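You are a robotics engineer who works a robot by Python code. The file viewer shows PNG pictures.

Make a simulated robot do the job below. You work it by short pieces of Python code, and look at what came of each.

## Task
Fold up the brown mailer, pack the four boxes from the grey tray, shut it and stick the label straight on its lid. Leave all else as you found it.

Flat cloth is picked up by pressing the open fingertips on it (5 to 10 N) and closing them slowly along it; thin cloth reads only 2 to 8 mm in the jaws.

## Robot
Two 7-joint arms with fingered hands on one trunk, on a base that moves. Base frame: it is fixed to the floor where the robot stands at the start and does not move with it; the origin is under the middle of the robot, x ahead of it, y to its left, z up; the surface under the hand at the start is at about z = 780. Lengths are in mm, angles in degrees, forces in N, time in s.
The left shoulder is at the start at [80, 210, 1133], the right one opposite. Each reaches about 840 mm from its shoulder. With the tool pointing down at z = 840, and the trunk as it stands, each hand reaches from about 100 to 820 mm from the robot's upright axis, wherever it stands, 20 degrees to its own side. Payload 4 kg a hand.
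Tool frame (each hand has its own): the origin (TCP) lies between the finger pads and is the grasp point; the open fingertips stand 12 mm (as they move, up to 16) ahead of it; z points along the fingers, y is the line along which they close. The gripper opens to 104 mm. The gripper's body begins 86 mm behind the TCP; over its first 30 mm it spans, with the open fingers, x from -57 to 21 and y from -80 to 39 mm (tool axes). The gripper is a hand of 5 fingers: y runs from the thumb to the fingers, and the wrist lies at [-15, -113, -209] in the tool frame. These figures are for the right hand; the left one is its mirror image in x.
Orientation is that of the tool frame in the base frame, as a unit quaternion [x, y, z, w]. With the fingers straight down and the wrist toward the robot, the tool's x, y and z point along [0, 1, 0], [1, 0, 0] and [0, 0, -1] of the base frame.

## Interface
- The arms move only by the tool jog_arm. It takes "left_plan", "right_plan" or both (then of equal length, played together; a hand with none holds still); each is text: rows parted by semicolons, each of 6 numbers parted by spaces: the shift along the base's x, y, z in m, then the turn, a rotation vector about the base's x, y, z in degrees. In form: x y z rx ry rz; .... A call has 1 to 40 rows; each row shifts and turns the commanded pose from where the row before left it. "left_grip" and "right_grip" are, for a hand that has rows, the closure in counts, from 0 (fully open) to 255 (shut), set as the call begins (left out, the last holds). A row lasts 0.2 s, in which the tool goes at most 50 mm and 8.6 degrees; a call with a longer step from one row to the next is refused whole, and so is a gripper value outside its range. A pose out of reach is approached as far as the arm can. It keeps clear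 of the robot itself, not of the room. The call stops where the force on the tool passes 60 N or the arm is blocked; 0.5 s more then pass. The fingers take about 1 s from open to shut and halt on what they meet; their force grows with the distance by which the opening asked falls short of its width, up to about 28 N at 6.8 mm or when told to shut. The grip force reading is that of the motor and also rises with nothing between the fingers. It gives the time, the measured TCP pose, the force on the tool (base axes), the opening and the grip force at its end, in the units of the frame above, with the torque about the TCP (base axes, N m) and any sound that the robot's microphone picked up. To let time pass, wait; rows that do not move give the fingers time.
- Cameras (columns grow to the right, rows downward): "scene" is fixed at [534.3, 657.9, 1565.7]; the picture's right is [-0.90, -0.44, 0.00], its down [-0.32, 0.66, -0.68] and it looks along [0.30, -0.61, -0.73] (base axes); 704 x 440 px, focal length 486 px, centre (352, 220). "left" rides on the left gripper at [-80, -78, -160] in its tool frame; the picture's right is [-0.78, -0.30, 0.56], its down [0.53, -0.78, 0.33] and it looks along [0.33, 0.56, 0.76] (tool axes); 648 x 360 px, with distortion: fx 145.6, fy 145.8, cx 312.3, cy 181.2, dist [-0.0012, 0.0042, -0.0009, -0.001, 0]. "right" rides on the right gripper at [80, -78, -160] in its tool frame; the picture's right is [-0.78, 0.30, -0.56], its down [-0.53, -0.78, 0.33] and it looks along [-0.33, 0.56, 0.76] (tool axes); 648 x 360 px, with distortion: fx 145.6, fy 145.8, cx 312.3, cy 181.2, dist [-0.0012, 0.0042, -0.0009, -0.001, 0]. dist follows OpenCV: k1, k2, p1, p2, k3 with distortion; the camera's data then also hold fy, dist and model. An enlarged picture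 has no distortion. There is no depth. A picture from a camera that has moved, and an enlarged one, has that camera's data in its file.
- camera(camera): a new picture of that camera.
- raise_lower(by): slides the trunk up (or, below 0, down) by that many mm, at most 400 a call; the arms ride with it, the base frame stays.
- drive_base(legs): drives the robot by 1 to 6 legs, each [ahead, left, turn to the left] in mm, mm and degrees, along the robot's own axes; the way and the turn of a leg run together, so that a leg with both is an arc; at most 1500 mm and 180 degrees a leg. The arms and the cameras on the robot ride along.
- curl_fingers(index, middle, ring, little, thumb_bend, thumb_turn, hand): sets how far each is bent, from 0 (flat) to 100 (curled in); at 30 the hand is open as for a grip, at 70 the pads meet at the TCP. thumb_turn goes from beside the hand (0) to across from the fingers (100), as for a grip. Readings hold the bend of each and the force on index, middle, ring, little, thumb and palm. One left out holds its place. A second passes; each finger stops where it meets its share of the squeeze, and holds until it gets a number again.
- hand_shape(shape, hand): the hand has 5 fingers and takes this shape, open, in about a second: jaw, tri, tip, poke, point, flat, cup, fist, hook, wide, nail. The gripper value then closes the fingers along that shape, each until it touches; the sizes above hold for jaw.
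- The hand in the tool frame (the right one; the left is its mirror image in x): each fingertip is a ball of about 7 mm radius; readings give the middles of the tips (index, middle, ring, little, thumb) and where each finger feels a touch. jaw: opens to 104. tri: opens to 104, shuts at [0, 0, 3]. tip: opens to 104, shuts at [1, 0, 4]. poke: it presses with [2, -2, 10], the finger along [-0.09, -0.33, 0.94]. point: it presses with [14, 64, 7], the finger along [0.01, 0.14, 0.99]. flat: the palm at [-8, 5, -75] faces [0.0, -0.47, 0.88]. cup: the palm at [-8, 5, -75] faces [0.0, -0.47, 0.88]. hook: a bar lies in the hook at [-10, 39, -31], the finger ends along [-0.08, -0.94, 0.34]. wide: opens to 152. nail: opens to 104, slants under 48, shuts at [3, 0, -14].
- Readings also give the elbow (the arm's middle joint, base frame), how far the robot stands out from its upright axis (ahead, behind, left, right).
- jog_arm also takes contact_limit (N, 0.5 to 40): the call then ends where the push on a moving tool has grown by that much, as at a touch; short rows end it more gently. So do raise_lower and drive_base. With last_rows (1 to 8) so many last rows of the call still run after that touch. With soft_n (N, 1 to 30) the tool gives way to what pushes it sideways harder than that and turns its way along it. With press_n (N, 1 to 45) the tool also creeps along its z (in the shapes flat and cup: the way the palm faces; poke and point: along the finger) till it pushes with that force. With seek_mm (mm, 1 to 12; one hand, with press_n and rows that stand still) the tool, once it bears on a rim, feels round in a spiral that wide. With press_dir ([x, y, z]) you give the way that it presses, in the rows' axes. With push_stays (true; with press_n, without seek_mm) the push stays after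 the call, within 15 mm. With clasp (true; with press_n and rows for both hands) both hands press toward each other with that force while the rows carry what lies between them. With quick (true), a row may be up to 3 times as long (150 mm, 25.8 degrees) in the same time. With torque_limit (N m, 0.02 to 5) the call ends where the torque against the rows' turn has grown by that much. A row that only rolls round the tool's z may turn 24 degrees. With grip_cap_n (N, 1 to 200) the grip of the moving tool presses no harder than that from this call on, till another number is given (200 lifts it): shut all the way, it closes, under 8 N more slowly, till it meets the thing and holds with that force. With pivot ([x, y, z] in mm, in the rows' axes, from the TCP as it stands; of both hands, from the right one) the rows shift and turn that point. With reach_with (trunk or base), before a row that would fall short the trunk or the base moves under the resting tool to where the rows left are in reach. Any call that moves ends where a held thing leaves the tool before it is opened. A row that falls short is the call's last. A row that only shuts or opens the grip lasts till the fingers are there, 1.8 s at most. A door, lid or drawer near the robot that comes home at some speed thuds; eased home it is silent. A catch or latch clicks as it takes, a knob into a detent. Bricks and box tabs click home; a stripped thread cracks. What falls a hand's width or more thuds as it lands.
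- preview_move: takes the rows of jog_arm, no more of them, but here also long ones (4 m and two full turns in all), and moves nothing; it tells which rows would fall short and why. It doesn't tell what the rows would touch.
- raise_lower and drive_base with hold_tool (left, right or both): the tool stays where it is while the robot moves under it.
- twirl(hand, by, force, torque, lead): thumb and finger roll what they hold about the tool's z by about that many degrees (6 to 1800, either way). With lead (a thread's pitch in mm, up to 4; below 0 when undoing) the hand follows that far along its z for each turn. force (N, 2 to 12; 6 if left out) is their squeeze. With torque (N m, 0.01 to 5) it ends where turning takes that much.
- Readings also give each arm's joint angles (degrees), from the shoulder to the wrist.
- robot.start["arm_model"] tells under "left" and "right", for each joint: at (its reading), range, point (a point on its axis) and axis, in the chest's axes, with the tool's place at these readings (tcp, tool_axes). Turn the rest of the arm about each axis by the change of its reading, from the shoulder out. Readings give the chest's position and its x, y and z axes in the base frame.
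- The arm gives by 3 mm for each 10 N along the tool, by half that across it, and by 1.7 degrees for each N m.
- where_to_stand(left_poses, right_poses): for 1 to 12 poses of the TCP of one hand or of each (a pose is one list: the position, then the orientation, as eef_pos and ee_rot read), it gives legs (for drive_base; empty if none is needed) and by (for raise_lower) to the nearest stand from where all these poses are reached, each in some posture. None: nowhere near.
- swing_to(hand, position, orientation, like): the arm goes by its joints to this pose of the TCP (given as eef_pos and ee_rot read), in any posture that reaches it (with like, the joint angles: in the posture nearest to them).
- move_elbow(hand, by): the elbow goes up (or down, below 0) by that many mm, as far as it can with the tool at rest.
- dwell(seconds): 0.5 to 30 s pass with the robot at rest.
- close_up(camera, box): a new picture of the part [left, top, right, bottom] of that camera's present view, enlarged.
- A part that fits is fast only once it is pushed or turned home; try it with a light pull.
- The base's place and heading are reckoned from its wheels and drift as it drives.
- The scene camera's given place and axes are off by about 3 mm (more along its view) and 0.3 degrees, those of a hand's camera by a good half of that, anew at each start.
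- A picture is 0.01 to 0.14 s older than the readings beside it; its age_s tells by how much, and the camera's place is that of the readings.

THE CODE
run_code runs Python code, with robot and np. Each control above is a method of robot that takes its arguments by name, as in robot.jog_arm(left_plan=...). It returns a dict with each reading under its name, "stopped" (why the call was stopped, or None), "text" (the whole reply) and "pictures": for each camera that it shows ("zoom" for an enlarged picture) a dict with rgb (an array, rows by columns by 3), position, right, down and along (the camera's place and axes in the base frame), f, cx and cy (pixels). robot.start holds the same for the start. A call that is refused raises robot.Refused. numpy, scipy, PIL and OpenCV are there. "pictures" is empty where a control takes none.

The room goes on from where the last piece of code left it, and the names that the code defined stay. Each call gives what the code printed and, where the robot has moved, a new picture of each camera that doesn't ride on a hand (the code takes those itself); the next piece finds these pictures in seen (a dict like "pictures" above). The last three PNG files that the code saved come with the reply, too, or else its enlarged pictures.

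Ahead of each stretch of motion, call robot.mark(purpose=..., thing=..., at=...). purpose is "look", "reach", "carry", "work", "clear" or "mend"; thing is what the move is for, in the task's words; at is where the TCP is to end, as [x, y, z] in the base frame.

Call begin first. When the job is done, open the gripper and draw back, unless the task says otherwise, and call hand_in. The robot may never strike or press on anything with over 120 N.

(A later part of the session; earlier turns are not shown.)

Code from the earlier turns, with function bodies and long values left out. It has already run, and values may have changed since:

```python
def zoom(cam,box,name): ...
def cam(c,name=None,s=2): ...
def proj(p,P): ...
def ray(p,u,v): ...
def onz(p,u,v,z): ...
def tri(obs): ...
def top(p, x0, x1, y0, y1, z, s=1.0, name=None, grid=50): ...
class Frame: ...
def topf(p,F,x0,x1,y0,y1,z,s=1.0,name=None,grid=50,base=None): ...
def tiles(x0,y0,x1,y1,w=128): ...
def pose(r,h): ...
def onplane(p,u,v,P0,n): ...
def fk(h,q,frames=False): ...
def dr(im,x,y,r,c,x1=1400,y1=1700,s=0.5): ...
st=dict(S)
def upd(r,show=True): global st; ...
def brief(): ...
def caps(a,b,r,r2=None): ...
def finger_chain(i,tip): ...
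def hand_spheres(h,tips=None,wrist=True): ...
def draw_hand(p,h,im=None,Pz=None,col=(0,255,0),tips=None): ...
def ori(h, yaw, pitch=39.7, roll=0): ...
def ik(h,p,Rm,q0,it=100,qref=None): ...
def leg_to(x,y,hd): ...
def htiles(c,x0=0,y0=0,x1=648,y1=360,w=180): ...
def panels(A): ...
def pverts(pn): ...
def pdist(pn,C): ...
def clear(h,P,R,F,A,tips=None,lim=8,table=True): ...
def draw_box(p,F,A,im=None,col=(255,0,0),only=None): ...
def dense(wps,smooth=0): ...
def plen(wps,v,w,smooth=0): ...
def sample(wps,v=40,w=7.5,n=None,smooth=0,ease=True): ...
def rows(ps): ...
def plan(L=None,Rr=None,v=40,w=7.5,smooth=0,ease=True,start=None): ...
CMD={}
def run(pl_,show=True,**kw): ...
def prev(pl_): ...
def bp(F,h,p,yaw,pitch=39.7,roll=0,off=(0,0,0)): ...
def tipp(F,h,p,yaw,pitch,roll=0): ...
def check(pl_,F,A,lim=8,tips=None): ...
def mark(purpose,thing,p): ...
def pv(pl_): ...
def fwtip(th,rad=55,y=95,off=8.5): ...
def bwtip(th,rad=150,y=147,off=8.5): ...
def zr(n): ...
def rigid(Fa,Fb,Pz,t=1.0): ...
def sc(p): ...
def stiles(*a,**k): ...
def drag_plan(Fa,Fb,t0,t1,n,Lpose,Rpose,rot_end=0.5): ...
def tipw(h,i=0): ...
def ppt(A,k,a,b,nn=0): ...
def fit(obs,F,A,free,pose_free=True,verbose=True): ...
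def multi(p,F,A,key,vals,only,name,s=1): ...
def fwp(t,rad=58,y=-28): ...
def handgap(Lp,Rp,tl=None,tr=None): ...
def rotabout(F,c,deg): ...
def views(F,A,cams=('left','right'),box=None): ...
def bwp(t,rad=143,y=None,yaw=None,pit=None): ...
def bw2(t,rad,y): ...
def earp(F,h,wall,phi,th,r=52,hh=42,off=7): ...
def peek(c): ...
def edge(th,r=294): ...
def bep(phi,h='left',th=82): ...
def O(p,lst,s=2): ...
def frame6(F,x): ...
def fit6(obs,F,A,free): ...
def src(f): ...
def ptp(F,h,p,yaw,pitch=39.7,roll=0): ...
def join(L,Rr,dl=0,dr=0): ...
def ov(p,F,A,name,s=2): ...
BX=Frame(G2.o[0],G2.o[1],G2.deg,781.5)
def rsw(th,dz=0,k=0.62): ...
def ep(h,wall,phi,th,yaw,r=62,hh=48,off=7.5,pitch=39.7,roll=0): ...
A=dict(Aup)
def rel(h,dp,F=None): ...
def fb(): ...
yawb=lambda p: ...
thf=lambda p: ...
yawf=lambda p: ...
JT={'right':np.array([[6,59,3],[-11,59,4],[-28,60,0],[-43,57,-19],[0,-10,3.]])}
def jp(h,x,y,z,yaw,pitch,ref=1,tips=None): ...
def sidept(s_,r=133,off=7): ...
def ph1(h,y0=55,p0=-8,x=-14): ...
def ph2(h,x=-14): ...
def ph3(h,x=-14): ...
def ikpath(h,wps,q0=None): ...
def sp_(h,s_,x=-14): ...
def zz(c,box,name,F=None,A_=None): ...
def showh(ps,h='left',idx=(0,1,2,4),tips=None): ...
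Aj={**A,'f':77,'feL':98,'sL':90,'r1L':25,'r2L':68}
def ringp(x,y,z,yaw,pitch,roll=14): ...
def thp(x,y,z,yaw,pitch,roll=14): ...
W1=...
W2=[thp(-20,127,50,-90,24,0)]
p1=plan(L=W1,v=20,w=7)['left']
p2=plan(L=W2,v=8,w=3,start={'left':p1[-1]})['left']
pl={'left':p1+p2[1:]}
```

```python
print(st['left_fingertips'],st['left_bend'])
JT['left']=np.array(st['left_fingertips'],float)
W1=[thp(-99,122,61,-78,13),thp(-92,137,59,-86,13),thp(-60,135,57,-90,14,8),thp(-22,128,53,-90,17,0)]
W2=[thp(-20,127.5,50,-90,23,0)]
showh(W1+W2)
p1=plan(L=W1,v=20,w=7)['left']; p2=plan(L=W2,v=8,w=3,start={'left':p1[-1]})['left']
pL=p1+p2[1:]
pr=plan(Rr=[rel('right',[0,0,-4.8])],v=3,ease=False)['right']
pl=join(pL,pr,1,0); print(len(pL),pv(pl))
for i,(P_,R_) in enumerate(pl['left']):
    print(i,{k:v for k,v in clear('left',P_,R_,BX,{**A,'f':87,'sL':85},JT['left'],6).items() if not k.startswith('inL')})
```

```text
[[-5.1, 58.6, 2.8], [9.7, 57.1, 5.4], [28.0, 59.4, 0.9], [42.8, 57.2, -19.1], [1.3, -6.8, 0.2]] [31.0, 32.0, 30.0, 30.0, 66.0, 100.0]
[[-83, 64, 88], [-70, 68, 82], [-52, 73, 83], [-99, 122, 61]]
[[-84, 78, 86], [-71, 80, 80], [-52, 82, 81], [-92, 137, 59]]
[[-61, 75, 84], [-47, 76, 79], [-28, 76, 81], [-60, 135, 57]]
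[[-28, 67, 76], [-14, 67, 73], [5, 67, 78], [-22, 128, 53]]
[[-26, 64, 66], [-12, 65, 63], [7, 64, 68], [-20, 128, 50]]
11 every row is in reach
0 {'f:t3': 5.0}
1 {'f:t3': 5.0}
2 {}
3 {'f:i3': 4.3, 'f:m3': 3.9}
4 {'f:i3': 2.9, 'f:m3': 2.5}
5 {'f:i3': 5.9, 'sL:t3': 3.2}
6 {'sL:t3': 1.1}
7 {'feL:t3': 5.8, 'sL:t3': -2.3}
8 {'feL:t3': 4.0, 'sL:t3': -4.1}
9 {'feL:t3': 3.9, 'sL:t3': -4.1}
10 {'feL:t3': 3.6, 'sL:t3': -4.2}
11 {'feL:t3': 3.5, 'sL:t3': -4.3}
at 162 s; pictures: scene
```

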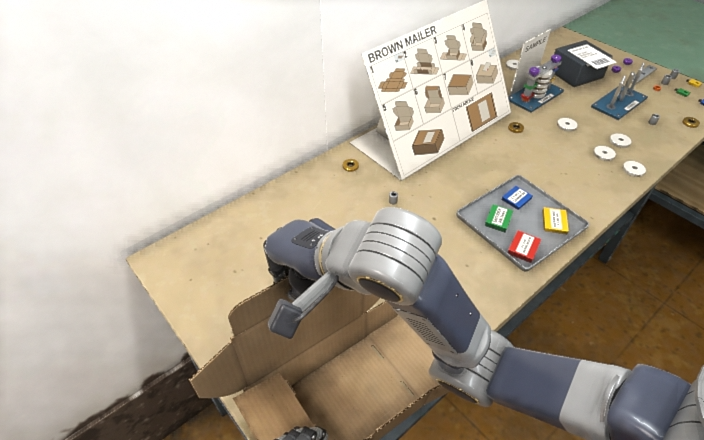

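```python
W1=[thp(-98,123,64,-79,14),thp(-92,136,64,-89,16)]
showh(W1)
pL=plan(L=W1,v=14,w=6)['left']
pl=join(pL,pr,0,0)
mark('work','brown mailer: fold the left inner wall down',W2[-1][0])
r=run(pl); fb(); print('thumb',BX.l(tipw('left',4)).round(1),'ring',BX.l(tipw('left',2)).round(1))
A.update(sL=85,r1L=35,r2L=70,f=88,feL=86,beL=86)
V=views(BX,A)
z2=zz('left',[280,150,390,260],'b.png',BX,A)
```

```text
[[-83, 65, 90], [-70, 68, 84], [-52, 73, 85], [-98, 123, 64]]
[[-88, 75, 88], [-74, 77, 82], [-55, 78, 83], [-92, 136, 64]]
left err [-1.1 -0.2 -0.7] [-0.   0.4 -0.3]
right err [-0.5  0.2  4.4] [ 0.  -0.3  0. ]
t 163.6 stopped: None
  left [673.2, 541.8, 847.9] F [0.3, 0.4, 1.7] T [-0.05, -0.04, 0.0] w 50.9 ff [0.1, 0.8, 0.2, 0.0, 0.0, 0.0] q [59.2, 38.8, -74.5, 96.1, 97.3, -85.2, -55.0]
  right [765.4, 363.9, 1042.3] F [-0.8, -0.2, 8.0] T [0.01, 0.07, -0.02] w 0.1 ff [21.2, 3.5, 1.5, 2.5, 27.9, 0.0] q [-4.3, 56.3, -23.1, 105.8, 3.7, -113.2, 26.4]
  !! left_touch: [-, [15.5, 61.8, 11.3], -, -, -]
  !! right_touch: [[5.7, 0.5, 4.0], [-10.3, -2.3, 4.0], [-27.1, -4.2, 0.2], [-42.3, -4.8, -13.7], [-0.9, -4.8, 3.2]]
left F [0.1 0.5 1.7] T [-0.02 -0.06  0.  ] tip [-88.5  74.4  87.8] tcp [-92.9 129.1  66.4]
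right F [-0.6 -0.6  8. ] T [-0.03  0.07 -0.02] tip [ 77.9  25.6 257.3] tcp [ 74.3  18.8 260.8]
thumb [-92.8 135.3  63.3] ring [-54.8  75.9  83.5]
at 164 s; pictures: scene, left.png, right.png, b.png
```

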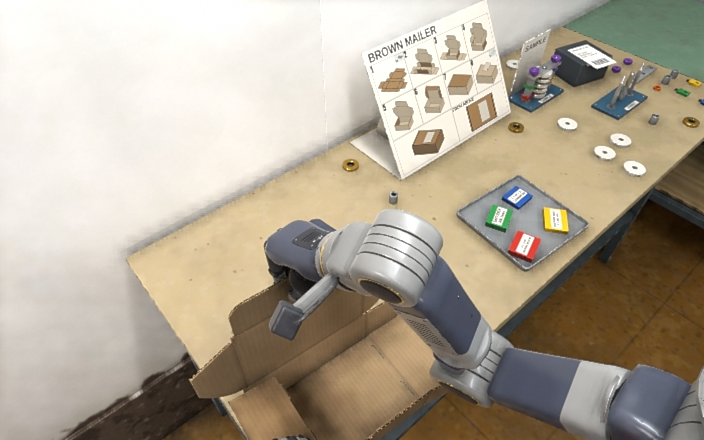

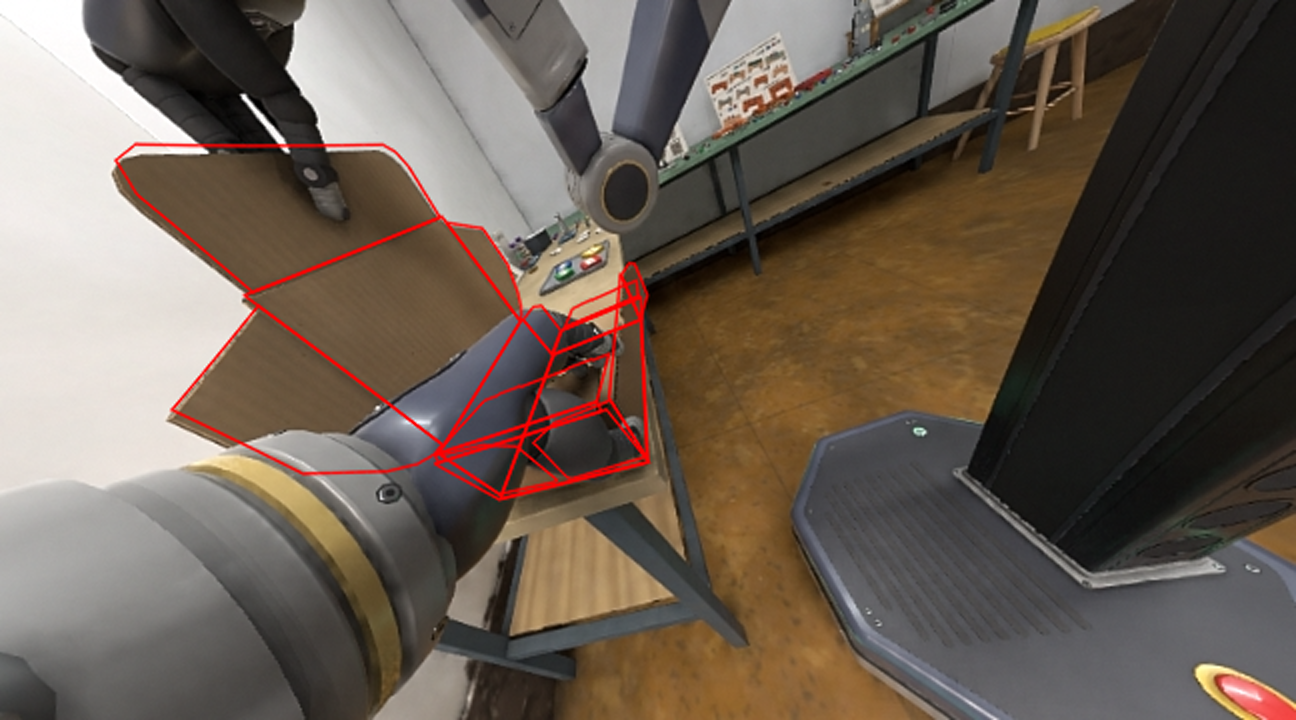

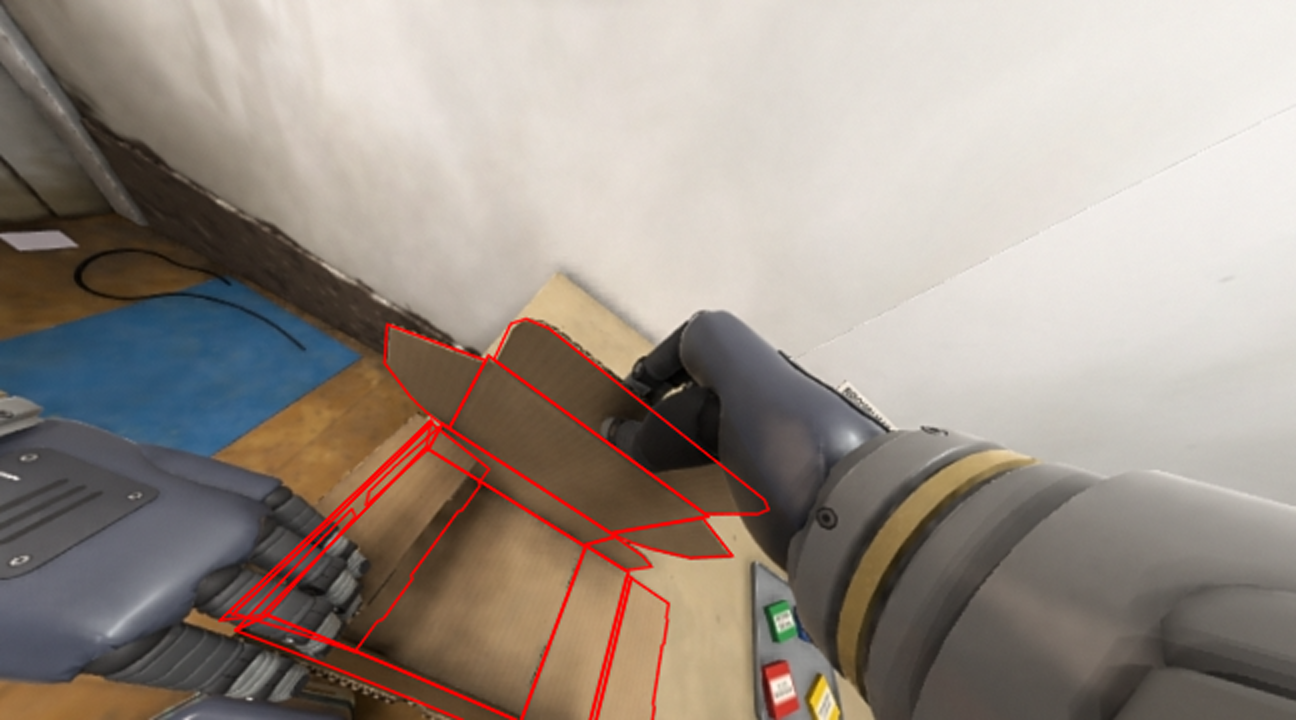

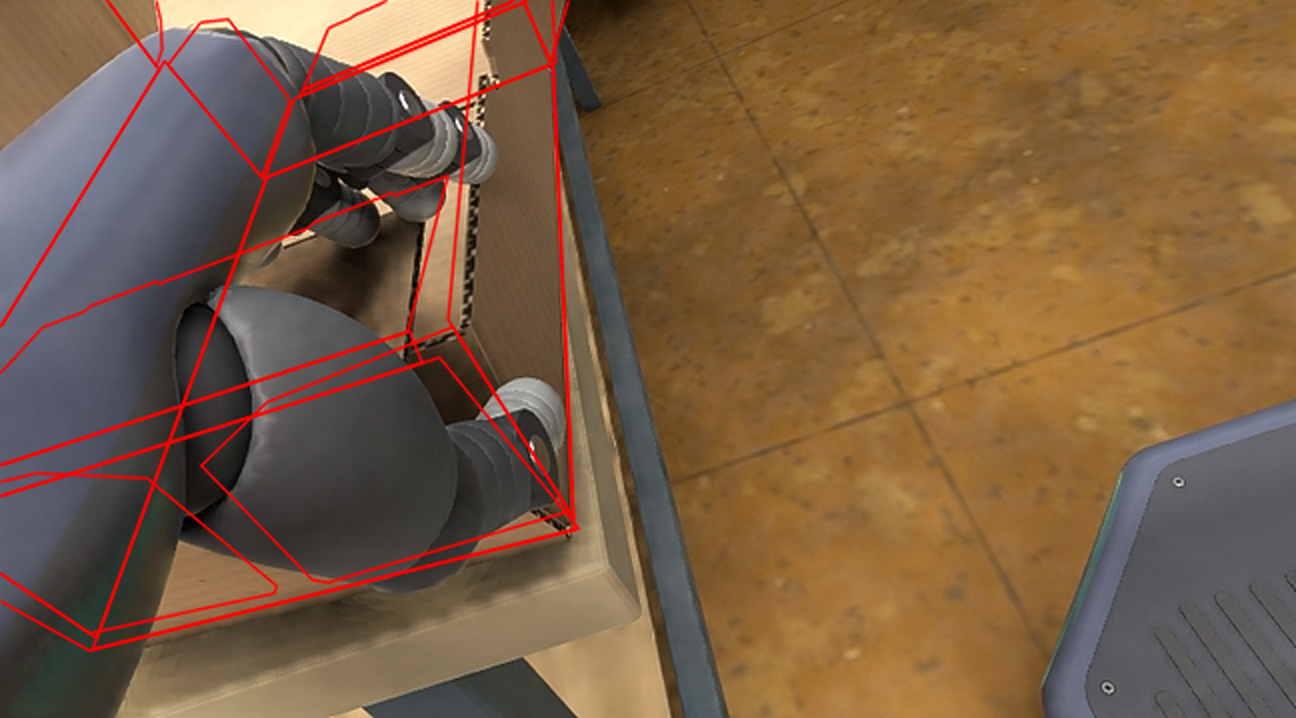

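```python
upd(robot.curl_fingers(hand='left',thumb_bend=52),False); fb(); print(st['left_fingertips'],st['left_bend'],'thumb',BX.l(tipw('left',4)).round(1))
JT['left']=np.array([[-6,59,3],[11,59,4],[28,60,0],[43,57,-19],[0.7,-10,3]],float)
W1=[thp(-60,134,60,-90,16,9),thp(-22,128,55,-90,15,0)]
showh(W1)
th_now=np.array(st['left_fingertips'][4]); print([BX.l(P_+R_.apply(th_now)).round() for P_,R_ in W1])
pL=plan(L=W1,v=20,w=6)['left']
pl=join(pL,plan(Rr=[rel('right',[0,0,-1.8])],v=3,ease=False)['right'])
if BX.l(tipw('left',4))[1]>146:
    r=run(pl); fb(); print('thumb',BX.l(tipw('left',4)).round(1),'ring',BX.l(tipw('left',2)).round(1))
    if not r['stopped']:
        upd(robot.curl_fingers(hand='left',thumb_bend=68)); print(st['left_fingertips'],st['left_bend'],'thumb',BX.l(tipw('left',4)).round(1))
A.update(sL=90,r1L=30,r2L=72,f=85,feL=90,beL=90)
V=views(BX,A)
z2=zz('left',[295,135,405,235],'b.png')
```

```text
left F [0.4 0.1 0. ] T [-0.02 -0.02 -0.01] tip [-88.6  74.8  87.7] tcp [-92.9 129.6  66.5]
right F [-0.3 -1.1  8.4] T [-0.03  0.05  0.01] tip [ 77.9  25.7 257.3] tcp [ 74.3  18.8 260.8]
[[-5.1, 58.6, 2.8], [11.5, 59.9, 3.1], [28.7, 60.7, -1.4], [42.8, 57.2, -19.1], [-0.3, -30.8, 2.3]] [31.0, 30.0, 29.0, 30.0, 58.0, 100.0] thumb [-98.8 156.6  52.7]
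[[-60, 71, 88], [-43, 71, 85], [-26, 72, 86], [-60, 134, 60]]
[[-29, 65, 84], [-12, 65, 83], [5, 66, 87], [-22, 128, 55]]
[array([-63., 153.,  53.]), array([-23., 147.,  47.])]
left err [-0.3 -0.8 -0.7] [-0.1  0.1 -0.2]
right err [ 0.8 -1.   0.9] [-0.2 -0.1 -0.1]
t 166.6 stopped: None
  left [729.8, 498.9, 842.7] F [-1.2, -0.1, 1.7] T [-0.03, 0.05, -0.05] w 73.7 ff [1.1, 0.0, 0.0, 0.1, 0.1, 0.0] q [46.7, 44.1, -68.0, 84.5, 99.6, -80.1, -71.7]
  right [766.2, 363.0, 1041.4] F [0.5, -0.3, 12.3] T [0.03, 0.09, 0.0] w 0.1 ff [21.7, 3.5, 1.6, 2.6, 28.3, 0.1] q [-4.2, 56.1, -23.1, 105.9, 3.7, -113.0, 26.4]
  !! left_touch: [[-5.5, 55.1, 7.7], -, -, -, -]
  !! right_touch: [[6.0, -0.3, 3.8], [-9.5, -1.4, 4.1], [-26.7, -4.0, -0.3], [-40.8, -5.0, -13.8], [-0.8, -4.1, 3.0]]
left F [-1.  -0.7  1.7] T [-0.05  0.03 -0.05] tip [-27.8  65.3  82.3] tcp [-22.6 119.3  61.2]
right F [ 0.6 -0.  12.3] T [-0.02  0.09  0.  ] tip [ 79.1  25.2 256.4] tcp [ 75.4  18.4 259.9]
thumb [-22.8 146.3  46.2] ring [ 5.3 64.5 86.2]
t 168.7 stopped: None
  left [730.0, 498.9, 842.9] F [0.3, -0.1, 1.5] T [-0.07, 0.01, 0.04] w 49.8 ff [1.6, 0.0, 0.0, 0.0, 0.1, 0.0] q [46.7, 44.1, -68.0, 84.5, 99.7, -80.1, -71.7]
  right [765.6, 362.3, 1042.0] F [-1.0, -1.5, 11.8] T [0.01, 0.09, 0.12] w 0.1 ff [20.9, 3.7, 3.0, 4.0, 30.3, 0.0] q [-4.1, 56.1, -23.1, 105.9, 3.9, -113.0, 26.1]
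  !! left_touch: [[-5.9, 50.0, 8.9], -, -, -, -]
  !! right_touch: [[6.8, -1.2, 3.9], [-9.5, -2.3, 3.5], [-27.5, -3.9, 1.5], [-42.0, -4.1, -13.8], [-0.3, -3.8, 3.4]]
[[-5.8, 53.2, 3.1], [11.3, 58.8, 3.5], [28.1, 60.1, 0.3], [42.8, 57.2, -19.1], [-0.3, -10.4, 3.0]] [33.0, 30.0, 30.0, 30.0, 68.0, 100.0] thumb [-22.7 127.5  54.3]
at 169 s; pictures: scene, left.png, right.png, b.png
```

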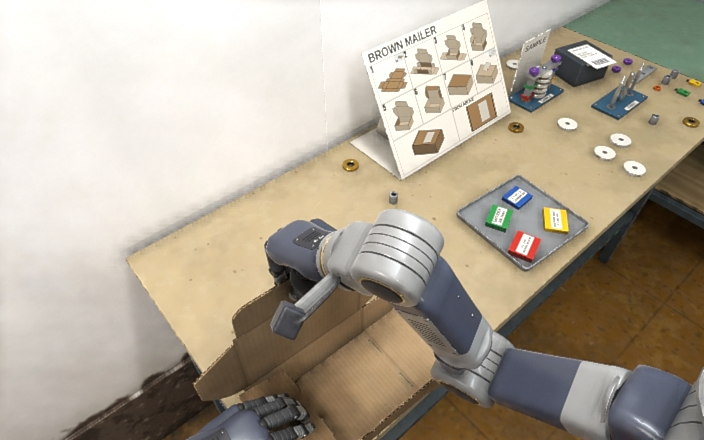

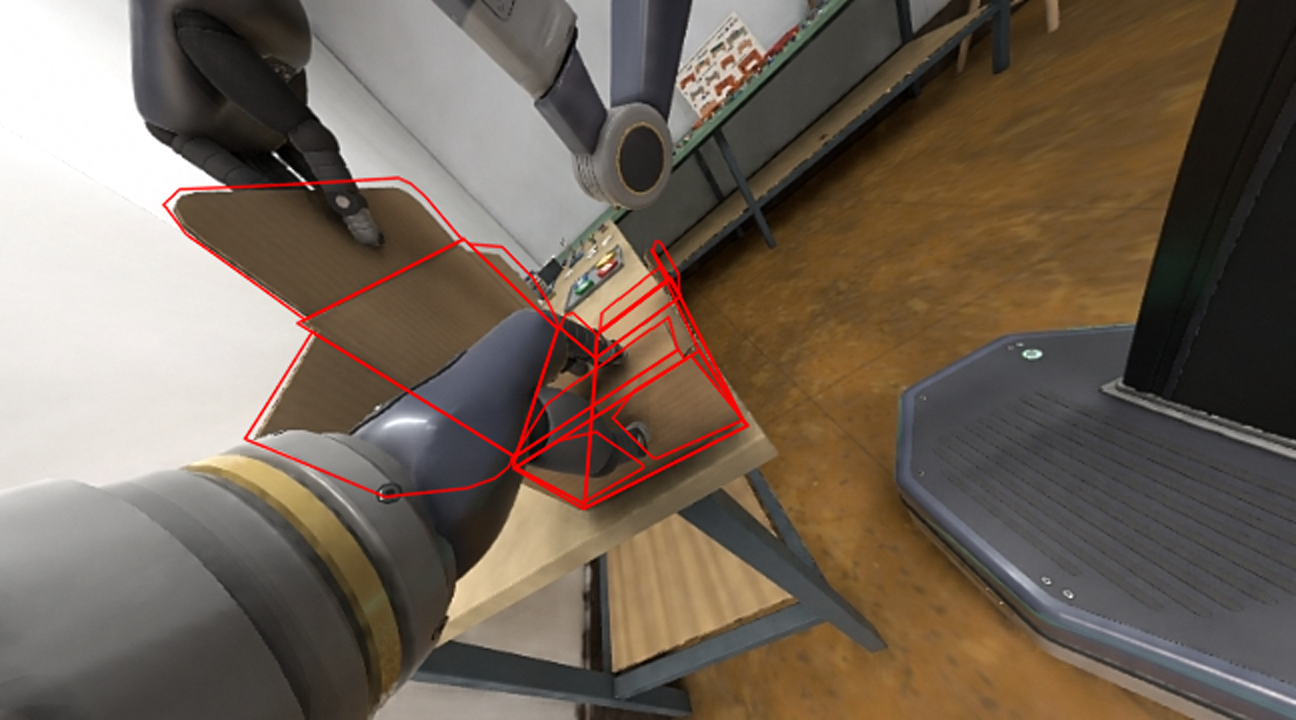

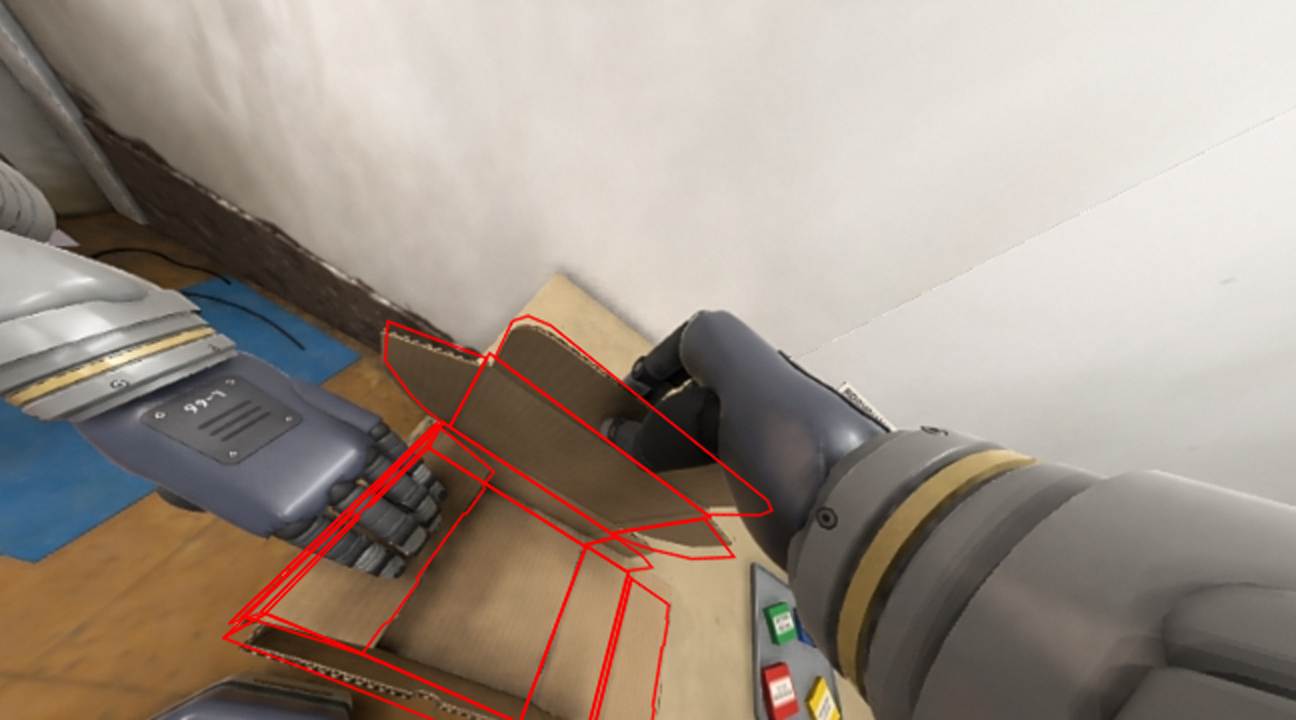

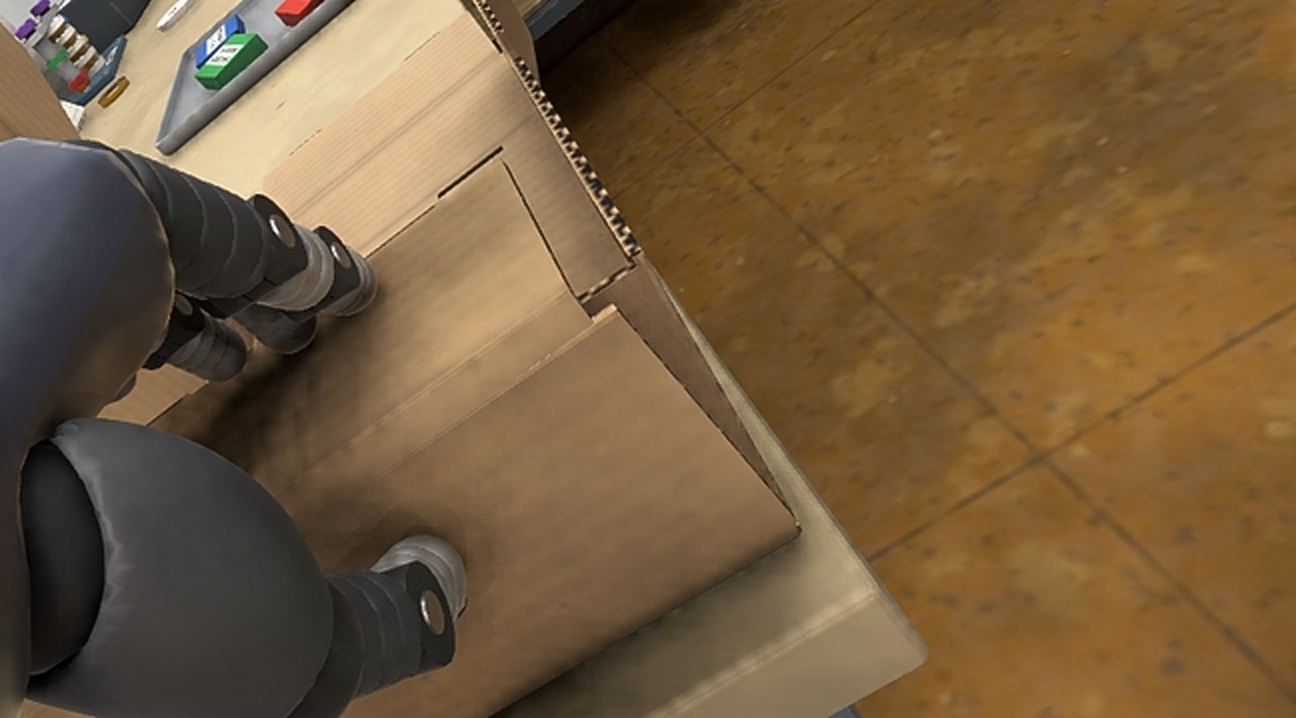

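```python
z1=zz('right',[100,195,370,360],'a.png')
```

```text
at 169 s; pictures: a.png
```

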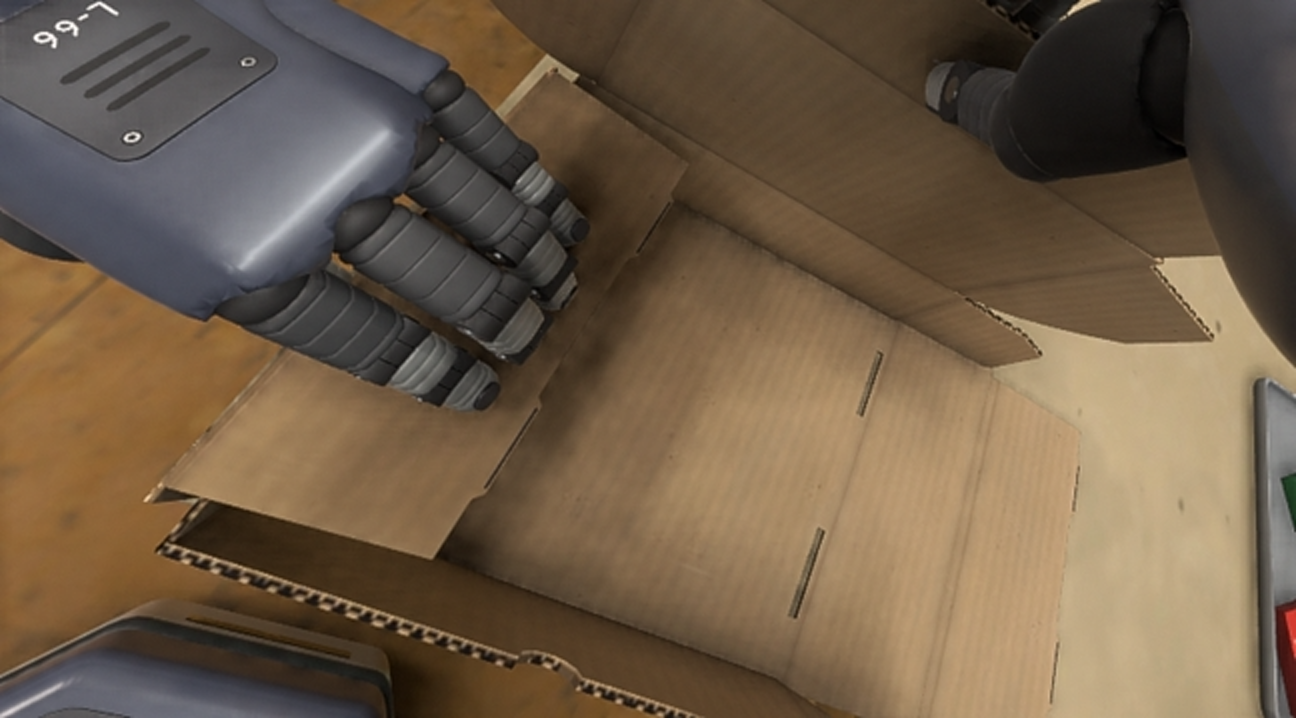

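```python
obs=O(z1,[(870,384,'base',40.5,-112),(807,573,'base',-40.5,-112),(1081,432,'inR',72.7,71),(146,501,'sL',75.3,-78),(433,558,'inL',72.7,-71),(688,163,'inL',72.7,71),(160,548,'f',75.3,115.5),(1041,353,'beR',72,58),(1161,260,'lid',150,-107.5),(163,486,'inL',0,-73.5)])
obs+=O(z2,[(800,528,'sL',0,-78),(613,306,'sL',75.3,-78),(637,254,'f',75.3,115.5),(470,172,'base',-40.5,-112),(505,160,'inL',72.7,-71),(573,288,'inL',0,-73.5)])
B2,A4=fit(obs,BX,A,['f','b','lid','sL','r1L','r2L'])
ov(z1,B2,A4,'a.png');ov(z2,B2,A4,'b.png')
print(B2.l(tipw('left',4)),B2.l(st['right_eef_pos']))
```

```text
shift [ 6.9 -3.9  3.1] {'f': np.float64(84.1), 'b': np.float64(85.0), 'lid': np.float64(9.0), 'sL': np.float64(85.1), 'r1L': np.float64(32.1), 'r2L': np.float64(71.0)} res mm [-0.4 -1.  -0.8 -0.7  0.1 -0.4 -1.4 -0.3 -1.8  0.4  0.5 -0.5 -2.1 -1.3
  2.1 -0.1  2.3  0.3  1.1 -0.1  0.2 -0.5 -0.2 -1.  -1.4 -1.   0.3 -0.7
  0.3 -0.1 -1.6 -1.2]
[-22.45875526 132.81243765  54.30152207] [ 69.42847474  17.58909541 260.5       ]
at 169 s; pictures: a.png, b.png
```

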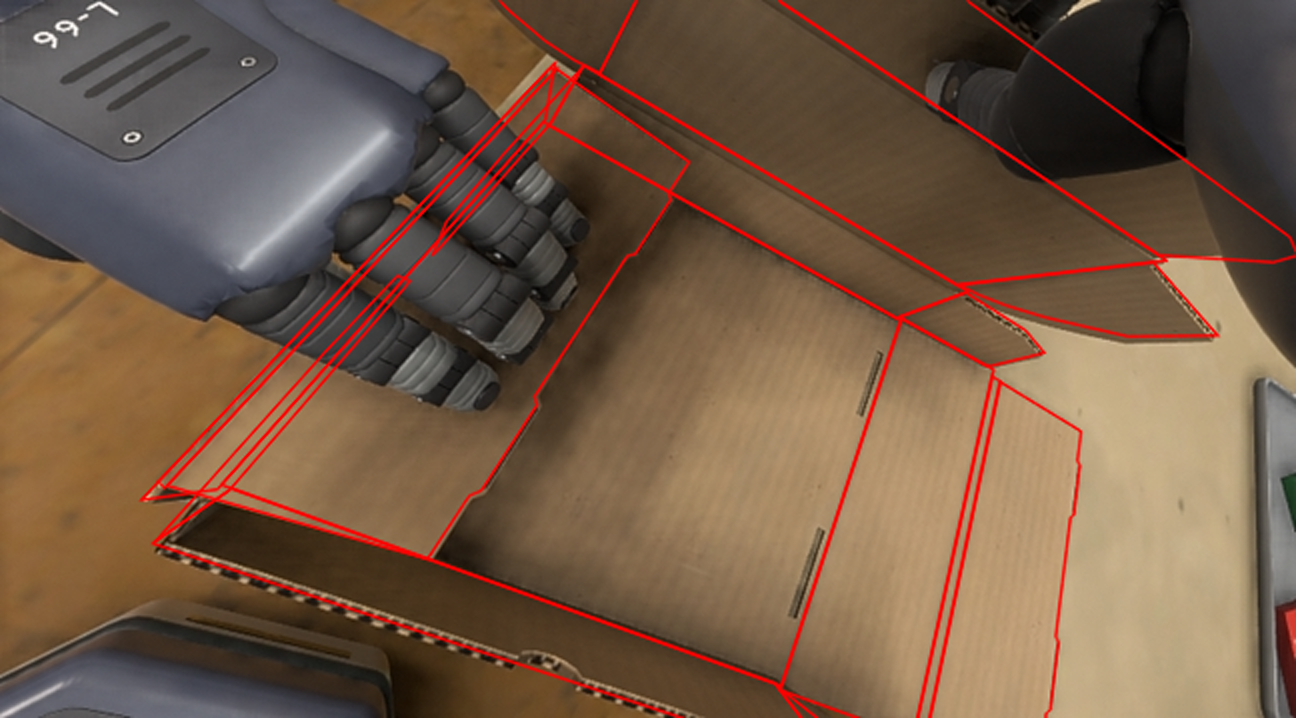

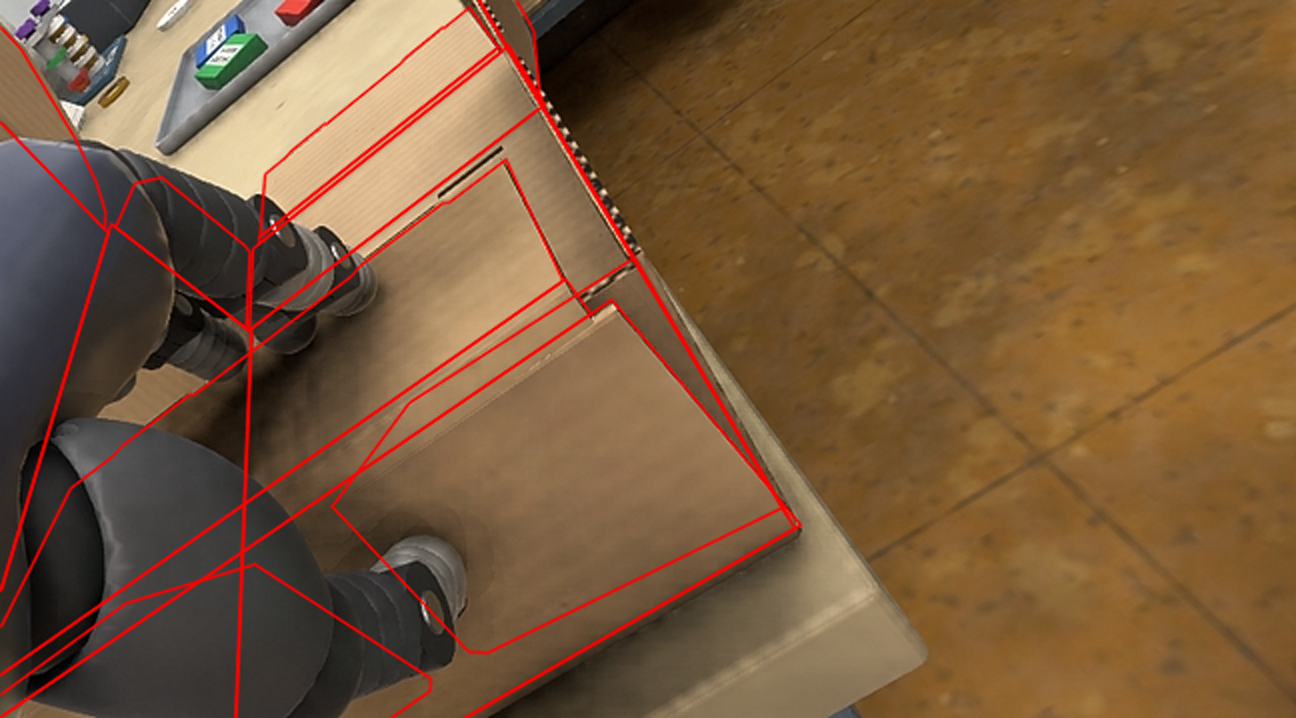

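```python
BX=B2; A=dict(A4)
JT['left']=np.array([[-6,56,3],[11,59,3.5],[28,60,0],[43,57,-19],[0,-10.4,3]],float)
W=[thp(-20,127.8,53,-90,16,0),thp(-19,127.5,49,-90,25,0)]
showh(W)
pl=plan(L=W,v=6,w=3); print(len(pl['left']))
mark('work','brown mailer: fold the left inner wall down',W[-1][0])
r=run(pl); fb(); print('thumb',BX.l(tipw('left',4)).round(1),'ring',BX.l(tipw('left',2)).round(1))
A.update(sL=90,r1L=35,r2L=85)
V=views(BX,A,('right',))
z2=zz('left',[295,135,405,235],'b.png')
```

```text
[[-26, 67, 80], [-9, 64, 80], [8, 65, 84], [-20, 128, 53]]
[[-25, 63, 66], [-8, 60, 66], [9, 60, 70], [-19, 127, 49]]
7
left err [1.2 1.8 2.1] [ 0.2 -0.5  0.1]
t 170.8 stopped: None
  left [731.6, 493.3, 838.1] F [1.2, 5.2, 3.3] T [-0.06, 0.06, -0.02] w 49.2 ff [0.1, 1.5, 0.1, 0.1, 4.9, 0.0] q [44.7, 48.3, -71.8, 89.4, 90.6, -75.8, -60.5]
  right [765.5, 362.5, 1042.1] F [-1.5, -1.6, 12.1] T [0.0, 0.07, 0.2] w 0.1 ff [19.2, 3.1, 4.9, 3.9, 30.1, 0.0] q [-3.9, 55.8, -23.1, 106.0, 3.9, -112.7, 26.0]
  !! left_touch: [-, [9.6, 52.2, 6.9], -, -, [-1.1, 0.2, 2.4]]
  !! right_touch: [[5.7, -1.5, 3.6], [-9.6, -2.1, 4.2], [-27.5, -3.8, 1.1], [-42.5, -4.6, -14.5], [-1.0, -4.9, 2.8]]
left F [-1.2  5.2  3.3] T [-0.08  0.03 -0.02] tip [-25.1  62.   67.8] tcp [-18.7 120.3  56.6]
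right F [-0.6 -2.1 12.1] T [-0.03  0.06  0.2 ] tip [ 72.2  24.6 257.1] tcp [ 69.3  17.7 260.6]
thumb [-19.5 126.4  54. ] ring [ 9.5 62.1 71.3]
at 171 s; pictures: scene, right.png, b.png
```

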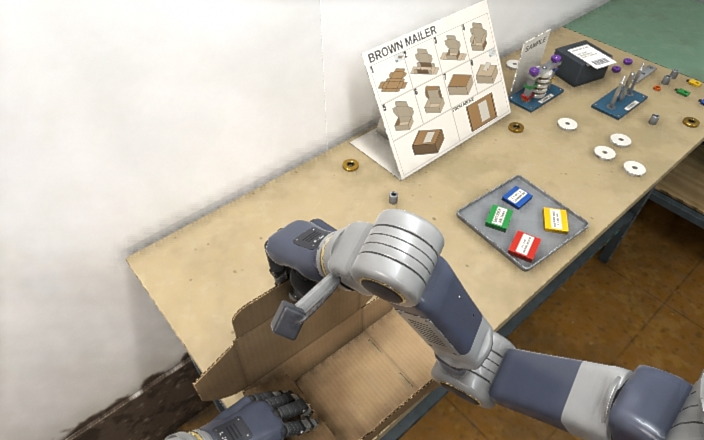

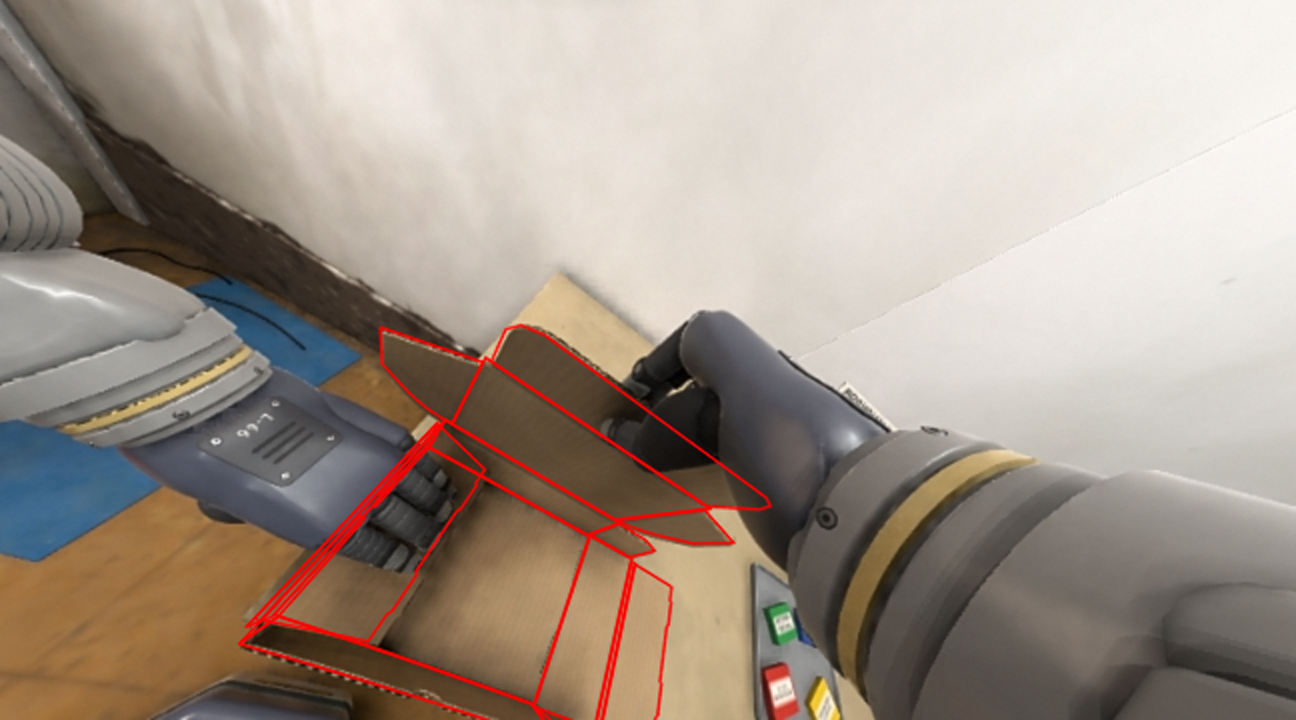

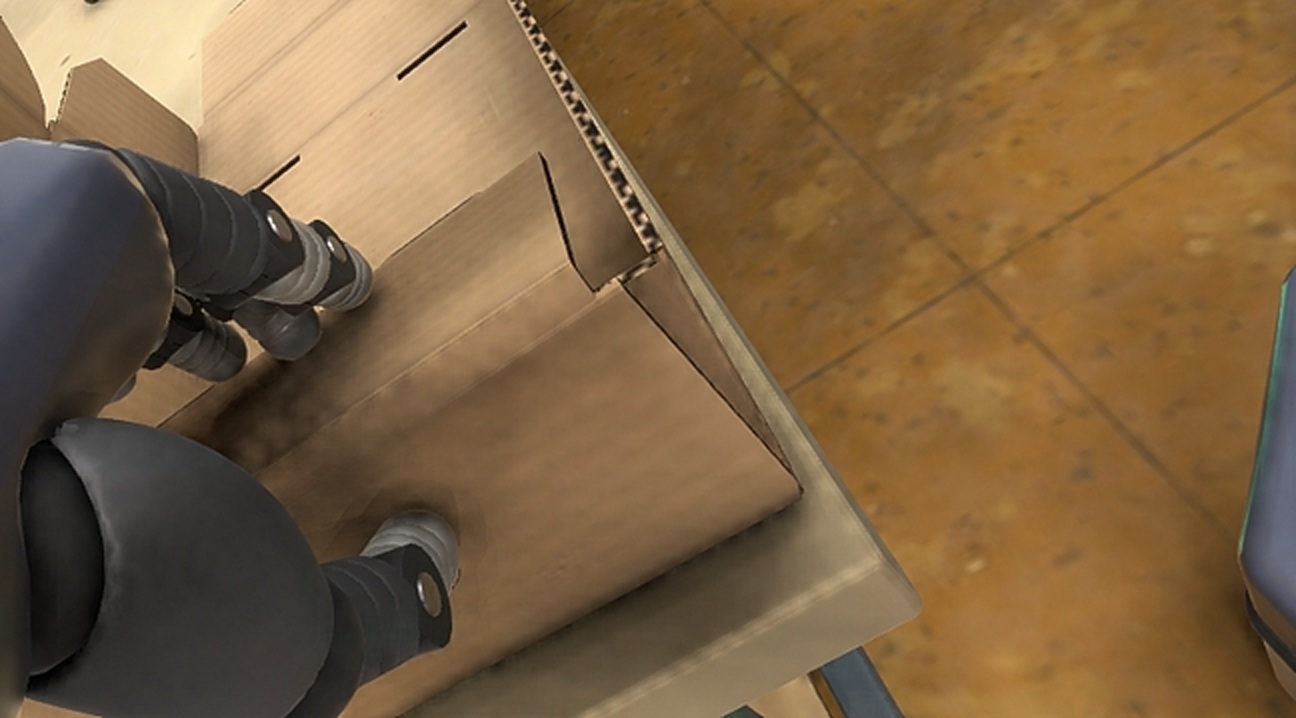

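```python
P,R=pose(st,'left')
t4=np.array(st['left_fingertips'][4]); print(t4)
W=[bp(BX,'left',[-19,127,44],-90,31,0,t4)]
showh(W)
pl=plan(L=W,v=6,w=3); print(len(pl['left']))
r=run(pl); fb(); print('thumb',BX.l(tipw('left',4)).round(1),'ring',BX.l(tipw('left',2)).round(1))
z2=zz('left',[295,135,405,235],'b.png'); z1=zz('right',[100,195,370,360],'a.png')
```

```text
[-0.8 -6.5  1. ]
[[-24, 65, 51], [-7, 62, 51], [10, 61, 55], [-18, 131, 41]]
4
left err [ 1.6 -0.4 -0.5] [-0.5  0.2  0.1]
t 171.6 stopped: None
  left [733.8, 493.1, 827.0] F [1.0, 3.3, 4.2] T [-0.1, 0.03, -0.01] w 48.7 ff [0.0, 1.7, 0.0, 0.0, 4.1, 0.0] q [42.6, 50.2, -73.3, 89.3, 87.0, -75.9, -56.9]
  right [765.8, 362.6, 1042.0] F [-1.4, -1.4, 11.0] T [0.06, 0.1, 0.22] w 0.1 ff [19.1, 3.2, 5.2, 3.6, 30.2, 0.1] q [-4.0, 55.8, -23.1, 106.0, 4.0, -112.7, 26.0]
  !! left_touch: [-, [9.9, 51.4, 7.3], -, -, [-1.4, 1.4, 0.8]]
  !! right_touch: [[5.6, -1.0, 4.8], [-9.7, -1.8, 3.8], [-27.2, -4.0, 1.0], [-42.0, -4.0, -13.3], [-0.9, -3.7, 2.2]]
left F [-0.6  3.4  4.2] T [-0.1  -0.02 -0.01] tip [-23.   62.   51.6] tcp [-16.6 121.1  45.5]
right F [-0.6 -1.9 11. ] T [0.01 0.12 0.22] tip [ 72.   23.5 257.6] tcp [ 69.5  17.9 260.5]
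thumb [-17.4 126.2  45. ] ring [11.6 61.8 54.9]
at 172 s; pictures: scene, b.png, a.png
```

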